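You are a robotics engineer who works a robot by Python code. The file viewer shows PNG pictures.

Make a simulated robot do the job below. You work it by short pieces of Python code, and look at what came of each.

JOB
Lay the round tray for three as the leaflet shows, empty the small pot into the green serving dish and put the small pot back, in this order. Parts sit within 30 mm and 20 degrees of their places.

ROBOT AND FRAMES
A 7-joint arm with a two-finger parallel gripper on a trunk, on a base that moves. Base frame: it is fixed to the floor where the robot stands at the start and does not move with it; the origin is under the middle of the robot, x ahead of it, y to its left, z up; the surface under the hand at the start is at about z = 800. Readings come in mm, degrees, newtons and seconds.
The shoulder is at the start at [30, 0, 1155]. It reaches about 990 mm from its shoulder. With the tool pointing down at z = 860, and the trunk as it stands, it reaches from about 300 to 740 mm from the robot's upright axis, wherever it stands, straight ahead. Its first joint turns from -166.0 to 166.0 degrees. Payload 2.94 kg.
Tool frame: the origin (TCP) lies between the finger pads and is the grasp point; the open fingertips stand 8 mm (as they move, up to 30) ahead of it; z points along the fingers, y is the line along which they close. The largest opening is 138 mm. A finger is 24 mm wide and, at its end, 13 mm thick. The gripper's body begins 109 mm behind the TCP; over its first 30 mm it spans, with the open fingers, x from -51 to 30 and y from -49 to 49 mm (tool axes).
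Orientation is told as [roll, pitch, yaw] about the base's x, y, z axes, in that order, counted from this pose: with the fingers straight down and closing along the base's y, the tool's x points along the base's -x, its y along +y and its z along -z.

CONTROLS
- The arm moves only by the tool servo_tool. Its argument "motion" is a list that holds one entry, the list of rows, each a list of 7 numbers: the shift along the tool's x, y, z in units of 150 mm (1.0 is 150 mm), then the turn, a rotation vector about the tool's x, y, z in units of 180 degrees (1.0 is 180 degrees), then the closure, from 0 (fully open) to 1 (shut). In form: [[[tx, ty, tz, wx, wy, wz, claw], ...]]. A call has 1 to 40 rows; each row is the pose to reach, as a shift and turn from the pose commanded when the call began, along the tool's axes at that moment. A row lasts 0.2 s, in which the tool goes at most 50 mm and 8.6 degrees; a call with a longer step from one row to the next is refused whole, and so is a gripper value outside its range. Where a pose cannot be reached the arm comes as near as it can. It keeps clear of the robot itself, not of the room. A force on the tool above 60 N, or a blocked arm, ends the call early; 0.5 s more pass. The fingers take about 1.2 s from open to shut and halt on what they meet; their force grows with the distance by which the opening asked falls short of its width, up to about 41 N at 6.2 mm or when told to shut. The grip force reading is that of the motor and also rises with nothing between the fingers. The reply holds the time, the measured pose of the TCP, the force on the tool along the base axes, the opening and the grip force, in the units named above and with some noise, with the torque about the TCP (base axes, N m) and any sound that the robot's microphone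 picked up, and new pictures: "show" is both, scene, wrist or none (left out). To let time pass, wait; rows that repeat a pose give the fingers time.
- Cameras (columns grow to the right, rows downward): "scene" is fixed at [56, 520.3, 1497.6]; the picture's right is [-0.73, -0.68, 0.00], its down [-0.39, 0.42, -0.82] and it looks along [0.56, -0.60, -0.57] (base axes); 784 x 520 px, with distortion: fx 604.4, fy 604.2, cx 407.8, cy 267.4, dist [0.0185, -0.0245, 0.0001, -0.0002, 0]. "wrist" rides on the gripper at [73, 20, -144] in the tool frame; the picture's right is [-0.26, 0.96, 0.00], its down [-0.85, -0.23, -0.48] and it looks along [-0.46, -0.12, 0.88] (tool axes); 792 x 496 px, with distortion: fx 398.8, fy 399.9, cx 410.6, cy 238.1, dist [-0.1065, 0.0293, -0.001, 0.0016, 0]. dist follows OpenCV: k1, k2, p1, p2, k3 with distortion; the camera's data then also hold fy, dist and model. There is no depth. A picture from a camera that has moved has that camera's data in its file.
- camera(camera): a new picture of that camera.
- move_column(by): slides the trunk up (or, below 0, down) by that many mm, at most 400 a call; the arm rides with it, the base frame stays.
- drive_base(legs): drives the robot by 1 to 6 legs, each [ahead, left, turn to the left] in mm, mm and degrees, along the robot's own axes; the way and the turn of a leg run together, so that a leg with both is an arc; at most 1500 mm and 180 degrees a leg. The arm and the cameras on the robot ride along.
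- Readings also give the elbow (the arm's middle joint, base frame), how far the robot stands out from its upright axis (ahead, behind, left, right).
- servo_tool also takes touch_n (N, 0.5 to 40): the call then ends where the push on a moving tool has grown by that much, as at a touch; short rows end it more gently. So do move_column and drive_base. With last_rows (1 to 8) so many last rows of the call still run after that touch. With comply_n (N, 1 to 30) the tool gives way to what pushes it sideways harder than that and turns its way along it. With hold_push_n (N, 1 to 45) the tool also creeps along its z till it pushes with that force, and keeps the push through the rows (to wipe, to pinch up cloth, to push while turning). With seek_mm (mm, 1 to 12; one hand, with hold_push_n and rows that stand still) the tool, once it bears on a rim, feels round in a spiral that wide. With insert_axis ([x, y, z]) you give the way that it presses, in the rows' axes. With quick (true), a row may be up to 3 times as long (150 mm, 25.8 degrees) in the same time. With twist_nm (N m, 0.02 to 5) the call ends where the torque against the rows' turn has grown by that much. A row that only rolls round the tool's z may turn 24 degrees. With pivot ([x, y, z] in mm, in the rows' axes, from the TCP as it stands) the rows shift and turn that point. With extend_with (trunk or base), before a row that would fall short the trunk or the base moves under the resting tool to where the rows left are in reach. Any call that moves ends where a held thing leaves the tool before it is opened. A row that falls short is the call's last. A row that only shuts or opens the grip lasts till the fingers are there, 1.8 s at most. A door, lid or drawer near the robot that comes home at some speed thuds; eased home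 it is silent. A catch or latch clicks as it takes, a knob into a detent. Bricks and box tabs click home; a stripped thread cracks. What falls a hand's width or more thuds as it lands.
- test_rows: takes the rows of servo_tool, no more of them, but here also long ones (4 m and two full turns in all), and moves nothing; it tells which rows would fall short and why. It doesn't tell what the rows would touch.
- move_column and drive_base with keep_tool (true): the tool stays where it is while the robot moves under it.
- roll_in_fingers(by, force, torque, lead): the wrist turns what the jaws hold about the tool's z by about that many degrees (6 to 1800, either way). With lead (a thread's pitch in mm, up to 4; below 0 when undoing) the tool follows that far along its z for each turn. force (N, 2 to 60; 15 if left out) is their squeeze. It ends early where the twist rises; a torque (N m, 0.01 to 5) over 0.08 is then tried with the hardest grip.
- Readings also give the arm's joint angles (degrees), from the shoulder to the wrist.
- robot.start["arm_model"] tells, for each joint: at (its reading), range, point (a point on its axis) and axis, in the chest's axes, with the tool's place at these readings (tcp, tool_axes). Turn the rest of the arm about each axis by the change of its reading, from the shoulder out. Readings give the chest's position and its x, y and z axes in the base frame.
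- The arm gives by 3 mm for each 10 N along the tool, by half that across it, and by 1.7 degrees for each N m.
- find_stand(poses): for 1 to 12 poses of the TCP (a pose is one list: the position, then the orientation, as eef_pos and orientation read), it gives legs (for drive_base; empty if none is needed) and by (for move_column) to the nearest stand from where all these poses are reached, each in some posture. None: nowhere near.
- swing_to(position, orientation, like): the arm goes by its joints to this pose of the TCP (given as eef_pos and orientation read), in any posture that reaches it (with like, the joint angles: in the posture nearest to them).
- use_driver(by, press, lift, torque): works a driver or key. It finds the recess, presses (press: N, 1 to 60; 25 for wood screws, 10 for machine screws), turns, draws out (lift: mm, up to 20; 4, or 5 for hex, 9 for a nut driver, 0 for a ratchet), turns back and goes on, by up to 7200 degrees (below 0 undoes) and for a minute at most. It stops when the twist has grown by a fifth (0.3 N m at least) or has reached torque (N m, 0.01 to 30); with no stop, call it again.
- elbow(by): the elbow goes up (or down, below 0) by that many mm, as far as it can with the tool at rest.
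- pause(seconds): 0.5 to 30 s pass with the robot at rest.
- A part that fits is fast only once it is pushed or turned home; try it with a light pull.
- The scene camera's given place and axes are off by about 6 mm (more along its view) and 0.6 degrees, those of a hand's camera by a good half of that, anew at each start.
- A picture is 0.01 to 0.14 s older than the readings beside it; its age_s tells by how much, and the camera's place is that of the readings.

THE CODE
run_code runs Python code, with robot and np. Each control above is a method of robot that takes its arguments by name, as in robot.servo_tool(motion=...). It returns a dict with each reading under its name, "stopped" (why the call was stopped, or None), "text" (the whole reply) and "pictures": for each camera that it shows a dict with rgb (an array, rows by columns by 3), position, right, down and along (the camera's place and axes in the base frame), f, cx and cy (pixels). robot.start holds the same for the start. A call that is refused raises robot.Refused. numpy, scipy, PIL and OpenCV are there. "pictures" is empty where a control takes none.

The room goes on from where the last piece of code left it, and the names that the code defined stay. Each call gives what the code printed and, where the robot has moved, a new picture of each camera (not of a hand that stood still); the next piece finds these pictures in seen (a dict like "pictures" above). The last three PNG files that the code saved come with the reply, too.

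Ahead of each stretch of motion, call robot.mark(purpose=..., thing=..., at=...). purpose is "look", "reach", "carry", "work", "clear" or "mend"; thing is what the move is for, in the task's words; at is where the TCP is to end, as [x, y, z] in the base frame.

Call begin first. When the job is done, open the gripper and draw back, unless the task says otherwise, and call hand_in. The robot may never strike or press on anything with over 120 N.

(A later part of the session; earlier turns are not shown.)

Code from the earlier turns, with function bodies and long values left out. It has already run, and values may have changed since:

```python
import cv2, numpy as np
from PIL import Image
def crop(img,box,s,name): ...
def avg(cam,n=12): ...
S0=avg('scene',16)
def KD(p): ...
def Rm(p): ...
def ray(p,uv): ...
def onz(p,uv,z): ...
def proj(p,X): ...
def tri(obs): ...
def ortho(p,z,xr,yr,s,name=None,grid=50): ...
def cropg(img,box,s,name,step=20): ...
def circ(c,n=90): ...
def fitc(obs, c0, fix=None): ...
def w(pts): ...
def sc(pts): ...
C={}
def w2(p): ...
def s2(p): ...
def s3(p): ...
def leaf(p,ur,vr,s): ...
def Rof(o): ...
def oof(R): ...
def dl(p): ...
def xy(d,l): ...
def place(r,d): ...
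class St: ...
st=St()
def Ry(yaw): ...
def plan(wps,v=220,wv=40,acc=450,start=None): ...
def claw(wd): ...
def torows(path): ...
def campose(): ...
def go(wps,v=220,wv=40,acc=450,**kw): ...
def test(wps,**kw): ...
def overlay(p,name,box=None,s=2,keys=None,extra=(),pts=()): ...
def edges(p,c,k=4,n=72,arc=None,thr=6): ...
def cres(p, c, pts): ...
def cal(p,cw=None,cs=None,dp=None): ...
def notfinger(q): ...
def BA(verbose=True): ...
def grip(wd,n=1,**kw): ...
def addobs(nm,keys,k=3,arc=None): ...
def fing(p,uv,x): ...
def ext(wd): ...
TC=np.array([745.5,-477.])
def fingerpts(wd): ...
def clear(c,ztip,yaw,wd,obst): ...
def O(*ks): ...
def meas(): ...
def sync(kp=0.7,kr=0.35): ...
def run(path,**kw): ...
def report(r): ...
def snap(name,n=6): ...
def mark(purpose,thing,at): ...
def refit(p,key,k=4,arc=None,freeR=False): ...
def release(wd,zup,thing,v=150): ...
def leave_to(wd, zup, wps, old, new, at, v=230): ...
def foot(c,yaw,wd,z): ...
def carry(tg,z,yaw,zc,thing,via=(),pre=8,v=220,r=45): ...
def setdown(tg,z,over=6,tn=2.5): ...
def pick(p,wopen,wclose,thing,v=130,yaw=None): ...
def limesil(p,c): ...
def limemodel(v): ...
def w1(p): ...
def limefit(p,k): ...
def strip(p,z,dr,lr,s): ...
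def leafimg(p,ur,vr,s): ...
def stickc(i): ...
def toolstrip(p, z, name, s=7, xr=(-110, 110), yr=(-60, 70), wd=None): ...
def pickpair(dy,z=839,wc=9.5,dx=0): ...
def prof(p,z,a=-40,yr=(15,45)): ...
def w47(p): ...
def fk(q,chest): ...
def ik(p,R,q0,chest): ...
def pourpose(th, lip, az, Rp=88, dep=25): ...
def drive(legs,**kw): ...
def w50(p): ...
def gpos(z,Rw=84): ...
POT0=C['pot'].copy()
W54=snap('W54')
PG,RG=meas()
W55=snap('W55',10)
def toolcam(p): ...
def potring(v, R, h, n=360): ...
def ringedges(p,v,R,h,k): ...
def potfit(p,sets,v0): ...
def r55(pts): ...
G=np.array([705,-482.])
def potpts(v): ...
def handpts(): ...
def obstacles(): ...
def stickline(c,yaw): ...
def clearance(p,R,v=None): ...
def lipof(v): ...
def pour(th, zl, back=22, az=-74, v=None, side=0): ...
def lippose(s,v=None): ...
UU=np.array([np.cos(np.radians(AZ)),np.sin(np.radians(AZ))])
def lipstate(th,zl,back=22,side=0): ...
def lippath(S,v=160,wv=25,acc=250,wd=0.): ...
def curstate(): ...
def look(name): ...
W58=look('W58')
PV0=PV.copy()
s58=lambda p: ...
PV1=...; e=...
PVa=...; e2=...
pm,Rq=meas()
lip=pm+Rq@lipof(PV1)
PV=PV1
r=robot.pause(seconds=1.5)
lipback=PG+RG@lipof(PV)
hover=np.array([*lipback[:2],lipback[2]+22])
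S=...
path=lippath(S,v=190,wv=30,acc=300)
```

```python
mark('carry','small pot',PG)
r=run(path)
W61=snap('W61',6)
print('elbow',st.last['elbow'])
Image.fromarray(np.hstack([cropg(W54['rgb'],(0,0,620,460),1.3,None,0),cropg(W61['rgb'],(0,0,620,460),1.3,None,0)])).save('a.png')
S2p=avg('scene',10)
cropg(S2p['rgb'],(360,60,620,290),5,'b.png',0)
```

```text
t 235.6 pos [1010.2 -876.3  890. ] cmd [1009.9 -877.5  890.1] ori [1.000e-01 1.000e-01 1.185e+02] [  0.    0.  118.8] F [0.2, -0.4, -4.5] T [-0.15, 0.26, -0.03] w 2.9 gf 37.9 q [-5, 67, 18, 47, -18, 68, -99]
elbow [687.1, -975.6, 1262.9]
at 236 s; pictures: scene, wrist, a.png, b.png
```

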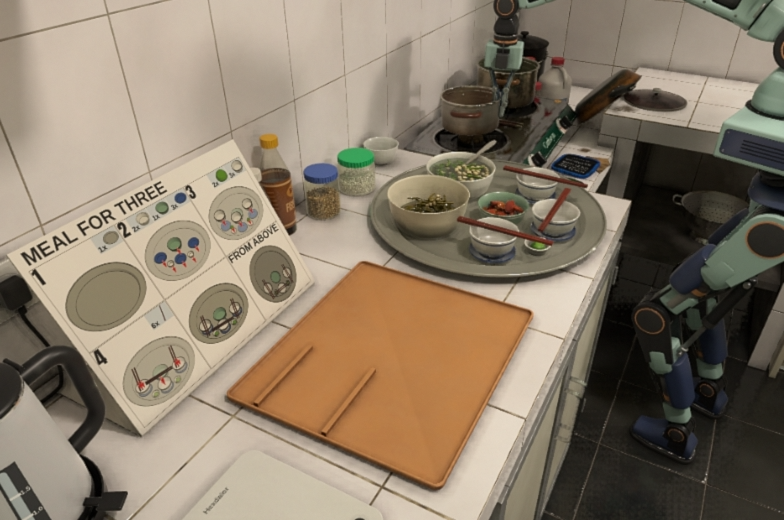

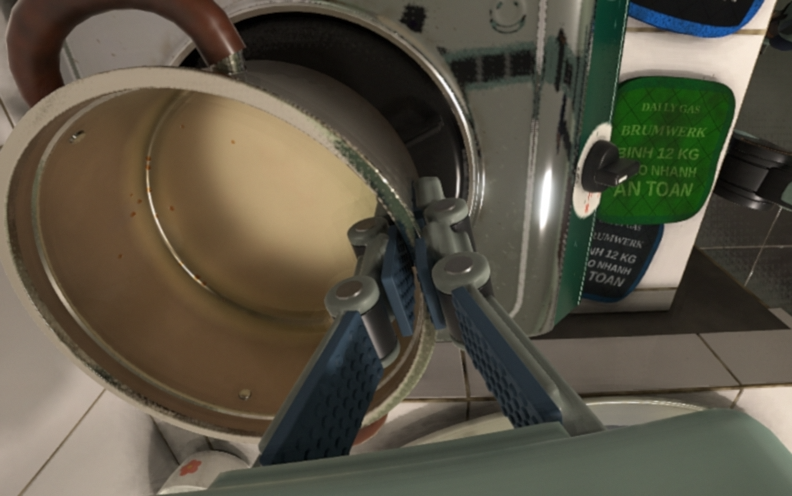

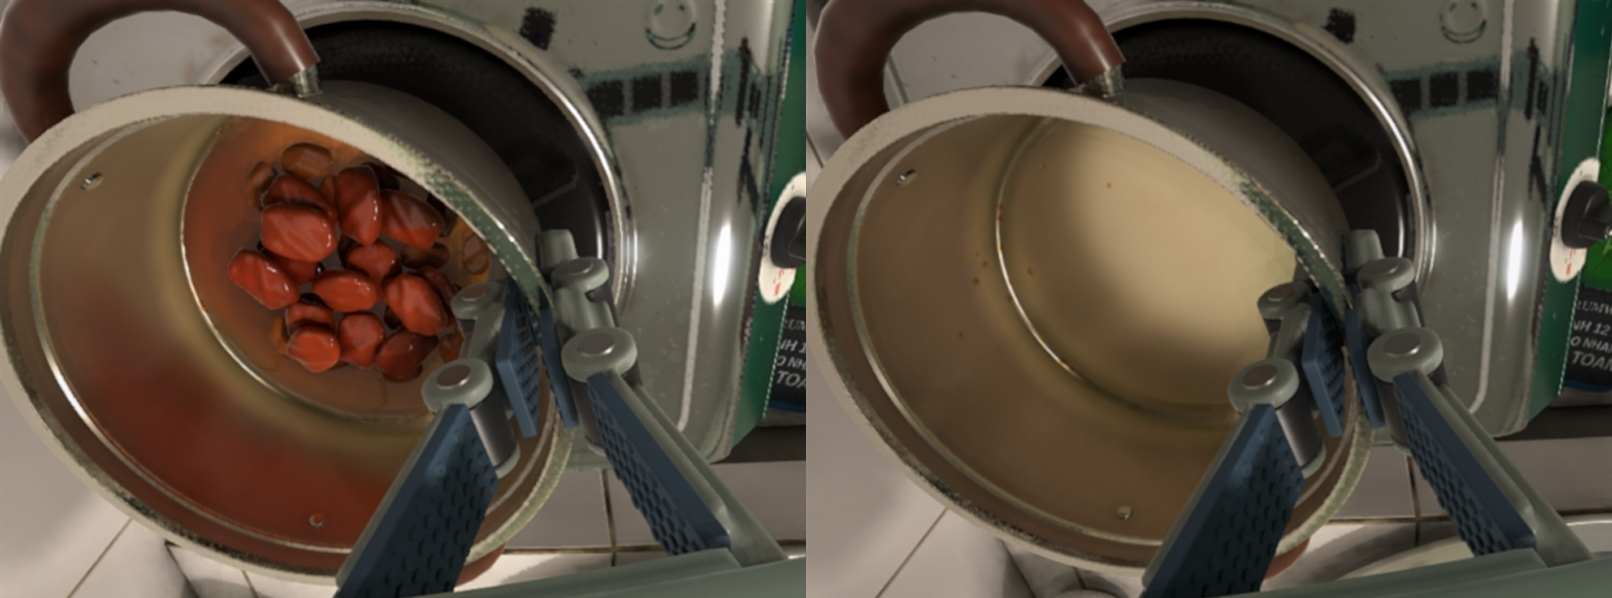

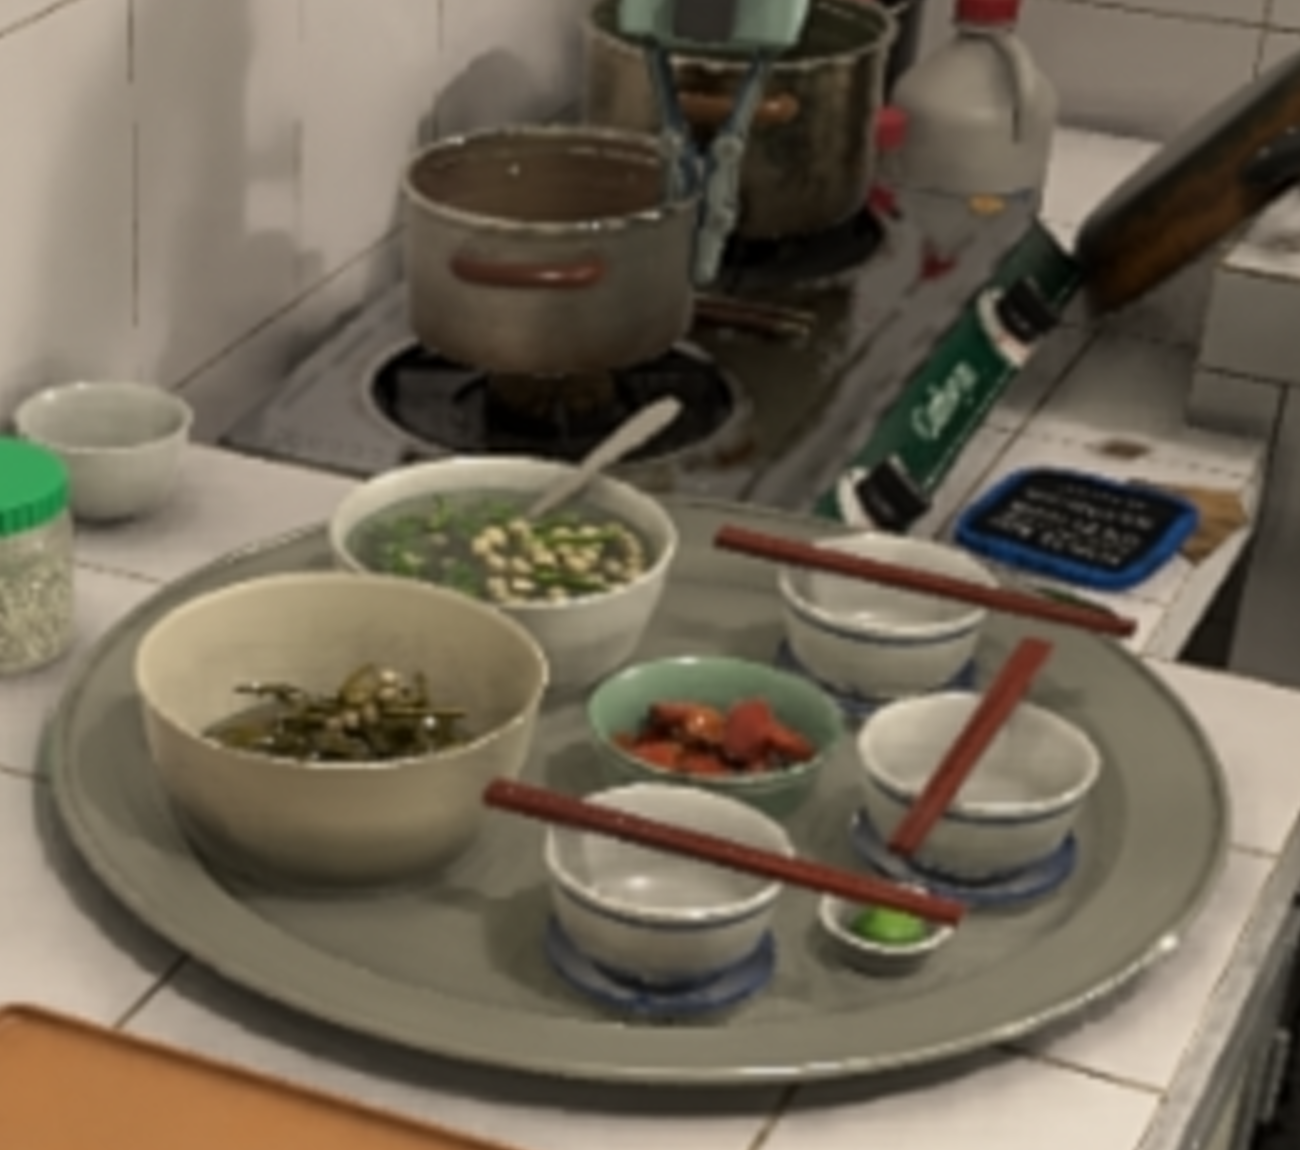

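```python
mark('carry','small pot',PG)
r=go([dict(p=[PG[0]+0.5,PG[1],875],r=2),dict(p=[PG[0]+0.5,PG[1],863])],v=24,touch_n=4.5)
W62=snap('W62',4)
Image.fromarray(np.hstack([cropg(W54['rgb'],(0,0,620,460),1.3,None,0),cropg(W62['rgb'],(0,0,620,460),1.3,None,0)])).save('a.png')
```

```text
t 238.4 pos [1010.8 -876.6  867.4] cmd [1010.8 -876.6  867.4] ori [-1.000e+00  1.000e-01  1.189e+02] [ -0.3   0.  118.8] F [-0.6, -0.1, -0.8] T [0.0, 0.0, -0.01] w 2.9 gf 37.4 q [-5, 68, 18, 49, -18, 64, -99]
    ["stopped in row 6: the force on the tool changed by as much as was asked; the commanded pose now lies on the row's line, as far along as the tool got"]
at 238 s; pictures: scene, wrist, a.png
```

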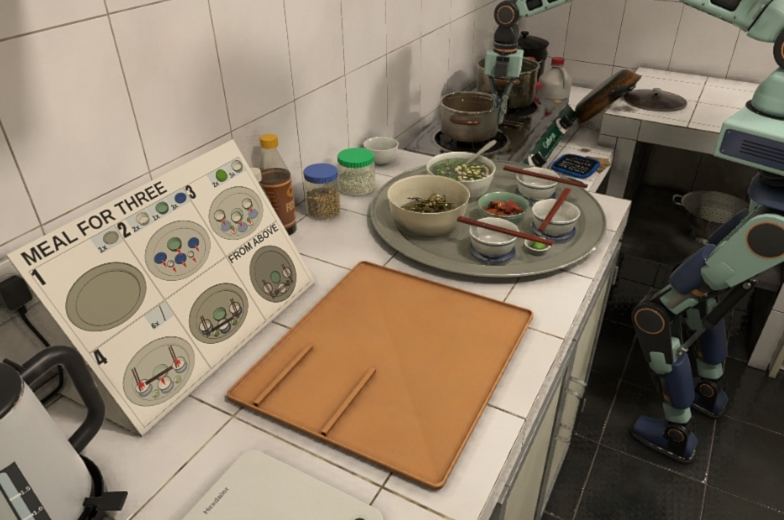

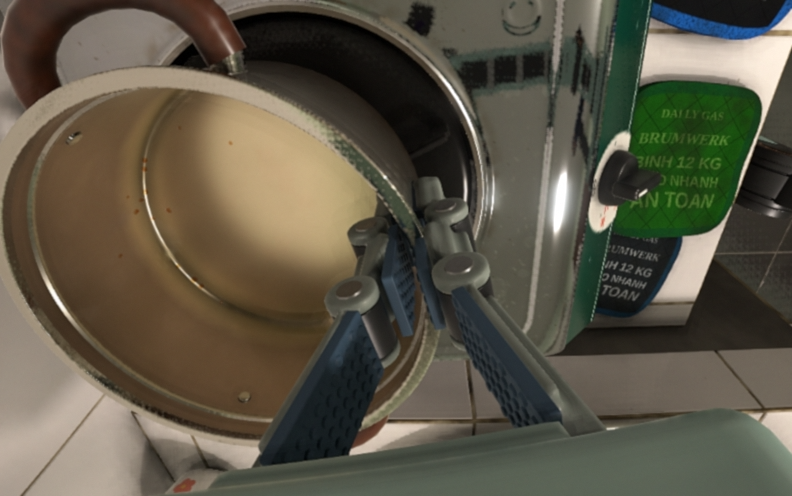

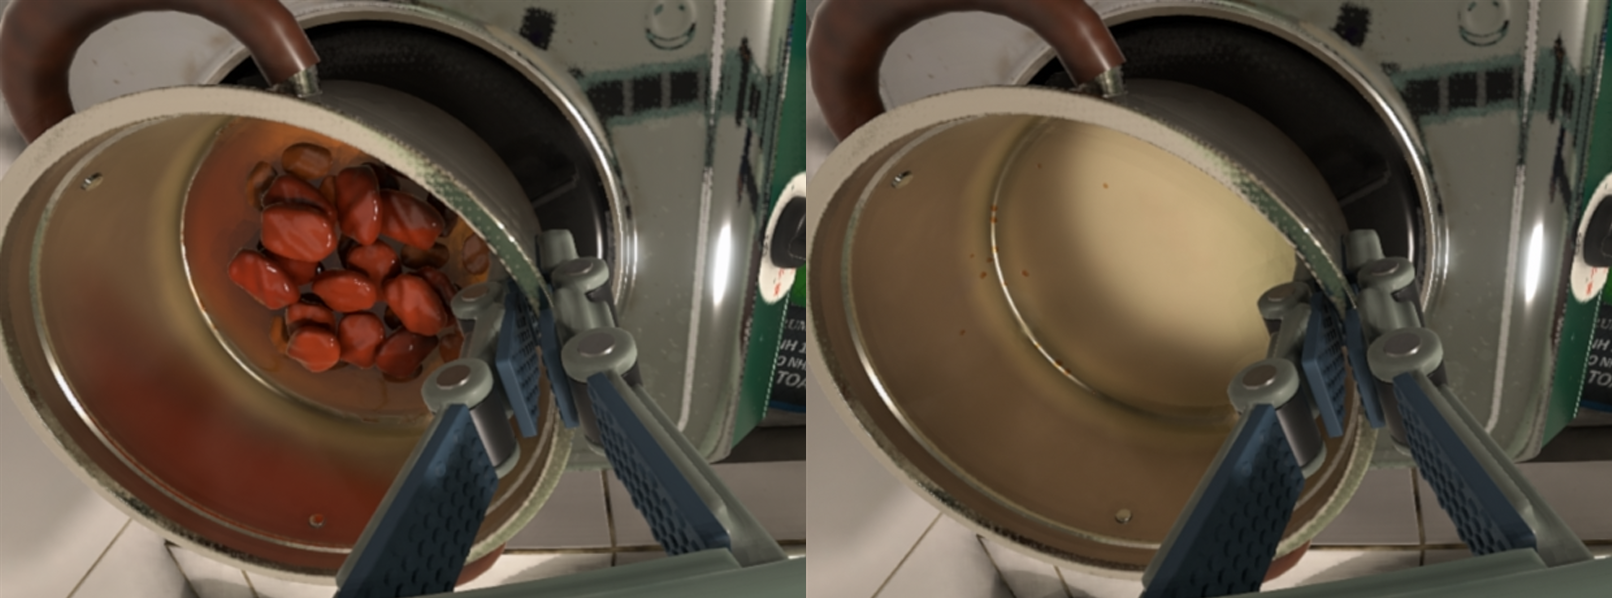

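```python
end=np.array([*xy(500,-850),1110])
mark('clear','small pot',end)
grip(28)
go([dict(p=[st.p[0],st.p[1],975],r=35,v=140,w=34),dict(p=end,yaw=100,w=138)],v=220)
W63=snap('W63',10); S3p=avg('scene',10)
cropg(W63['rgb'],(200,40,640,440),3.3,'a.png',0)
dif=np.abs(S3p['f32']-S0['f32']).max(2)
Image.fromarray(np.vstack([S3p['rgb'],np.repeat(np.clip(dif*4,0,255).astype(np.uint8)[...,None],3,2)])).resize((1176,1560)).save('b.png')
```

```text
t 239.6 pos [1010.7 -876.   867.4] cmd [1010.8 -876.6  867.4] ori [ 1.000e-01 -3.000e-01  1.189e+02] [ -0.3   0.  118.8] F [-0.6, -0.8, 0.2] T [0.01, -0.01, 0.0] w 27.7 gf 0.0 q [-5, 70, 18, 46, -18, 66, -100]
    ['mean force: [0.22, -0.24, -0.38]']
t 243.0 pos [ 703.4 -692.8 1111. ] cmd [ 703.  -691.6 1110. ] ori [-0.2 -0.1 99.9] [  0.   0. 100.] F [0.0, -0.6, -0.1] T [-0.01, 0.01, 0.03] w 138.0 gf 0.1 q [-24, 20, 24, 94, -8, 68, -50]
at 243 s; pictures: scene, wrist, a.png, b.png
```

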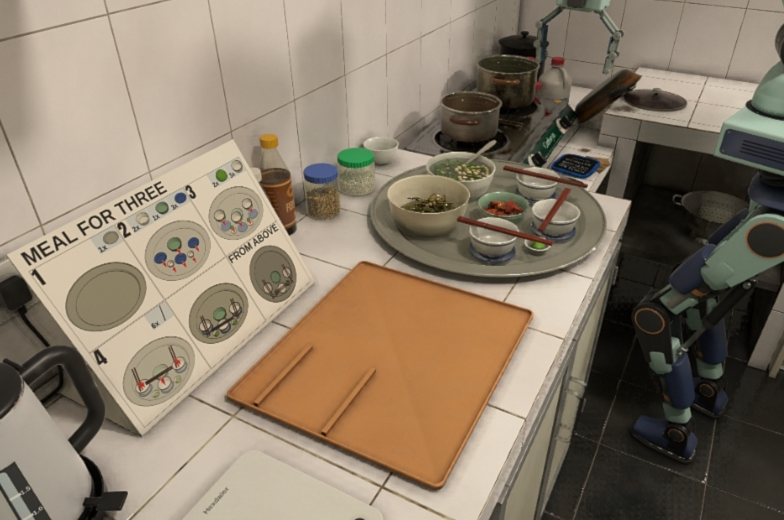

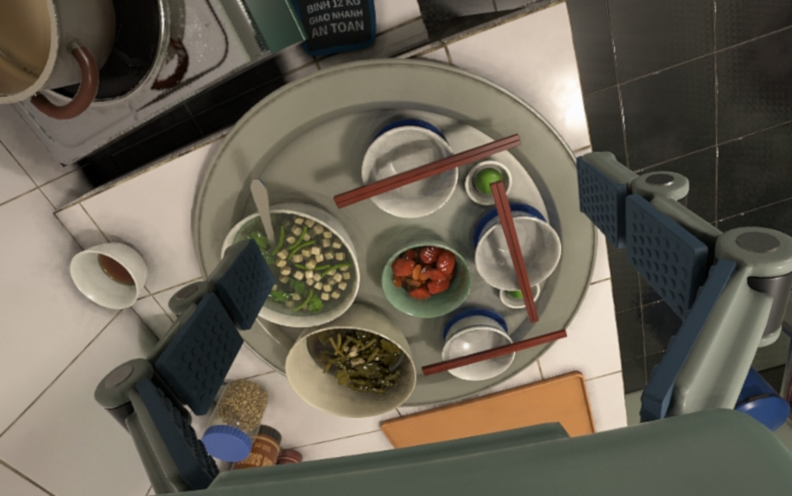

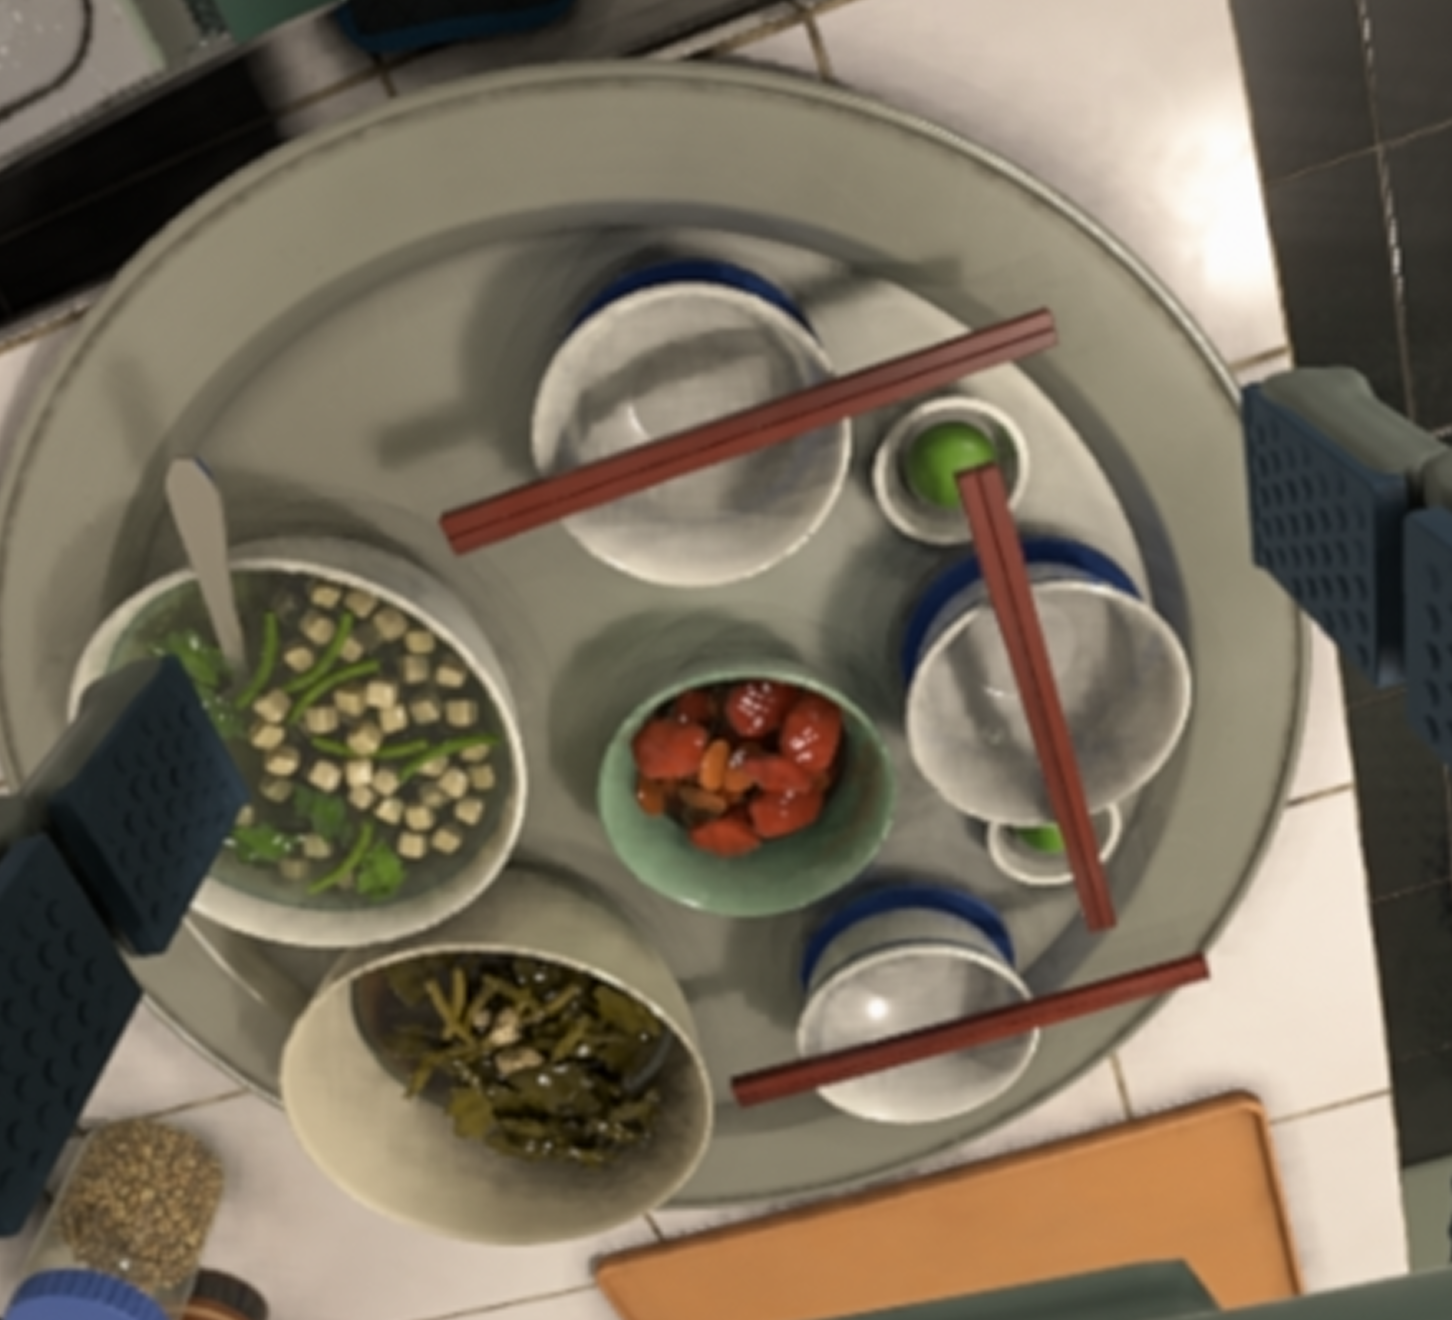

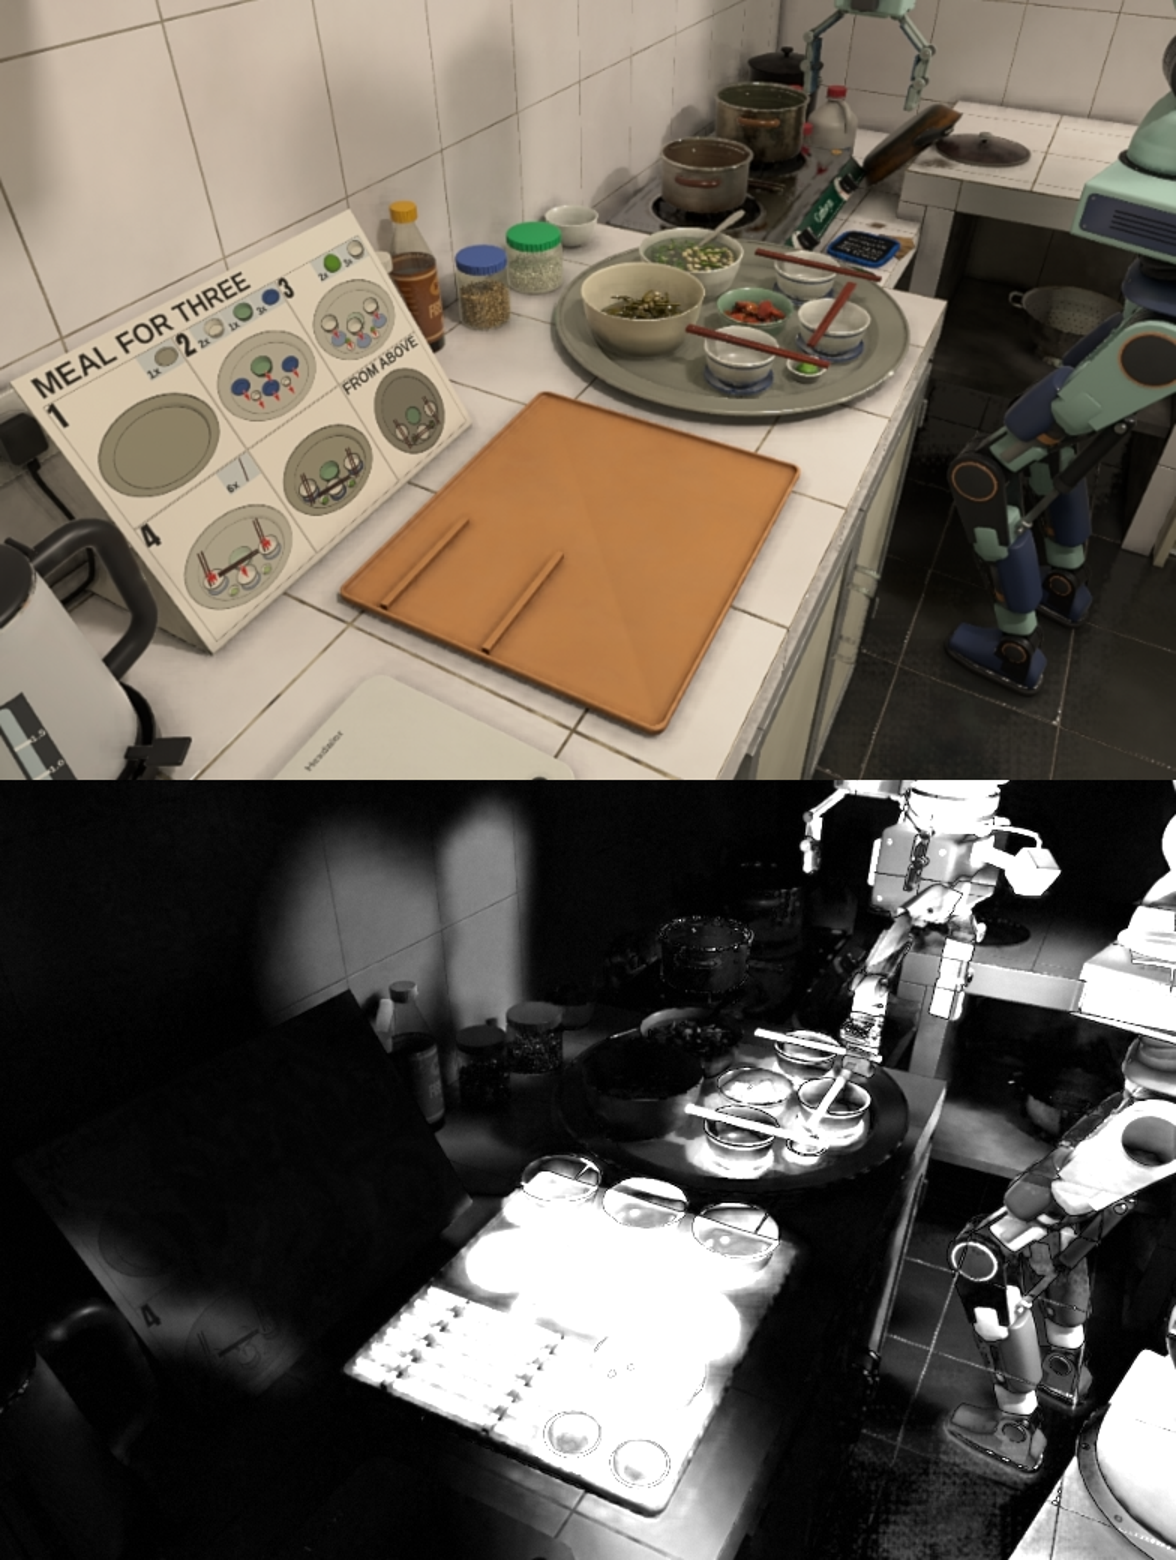

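```python
def rel(p): v=dl(np.array(p[:2])-TC); return np.array([-v[1],v[0]])
want={'green':(0,-35),'bL':(-137,-69),'bM':(0,-152),'bR':(136,-70),'cL':(-85,-150),'cR':(84,-150),'sL':(-137,-69),'sM':(0,-152),'sR':(136,-70)}
import io,contextlib
for k,v in want.items():
    with contextlib.redirect_stdout(io.StringIO()): c=refit(W63,k,k=2.5)
    print(k,rel(c).round(),'off by',np.linalg.norm(rel(c)-v).round(1))
f=lambda p:np.array(p)/3.3+[200,40]
for nm,a,b_,v,ang in(('R',(450,535),(1052,327),(136,-80),0),('M',(978,468),(1100,926),(0,-152),90),('L',(737,1093),(1205,966),(-137,-80),0)):
    A,B_=[rel(onz(cal(W63),f(x),863)) for x in(a,b_)]; m=(A+B_)/2; d=A-B_
    print('sticks',nm,m.round(),'off by',np.linalg.norm(m-v).round(1),'angle',((np.degrees(np.arctan2(d[0],d[1]))-ang+90)%180-90).round(1))
C['pot']=POT0.copy()
a0=refit(S0,'pot',k=2); a1=refit(S3p,'pot',k=2); print('pot shift',(a1-a0).round(1))
```

```text
green [ -5. -41.] off by 7.5
bL [-135.  -69.] off by 1.8
bM [   1. -155.] off by 3.3
bR [137. -71.] off by 1.8
cL [ -82. -148.] off by 4.2
cR [  83. -148.] off by 2.1
sL [-139.  -70.] off by 2.4
sM [   1. -156.] off by 4.3
sR [137. -71.] off by 1.8
sticks R [136. -87.] off by 7.1 angle 0.3
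sticks M [   1. -153.] off by 1.3 angle 0.5
sticks L [-134.  -89.] off by 9.6 angle 0.0
pot refit [1084.4 -840.9  892.2   88.4] shift [ 1.7 -3.5  0.   0. ] inl 37 / 52
pot refit [1082.5 -841.7  892.2   88.4] shift [-0.2 -4.2  0.   0. ] inl 37 / 59
pot shift [-1.9 -0.7  0.   0. ]
at 243 s; pictures: none, as the robot has not moved
```

Request:
hand_in()

```text
Handed in.
```

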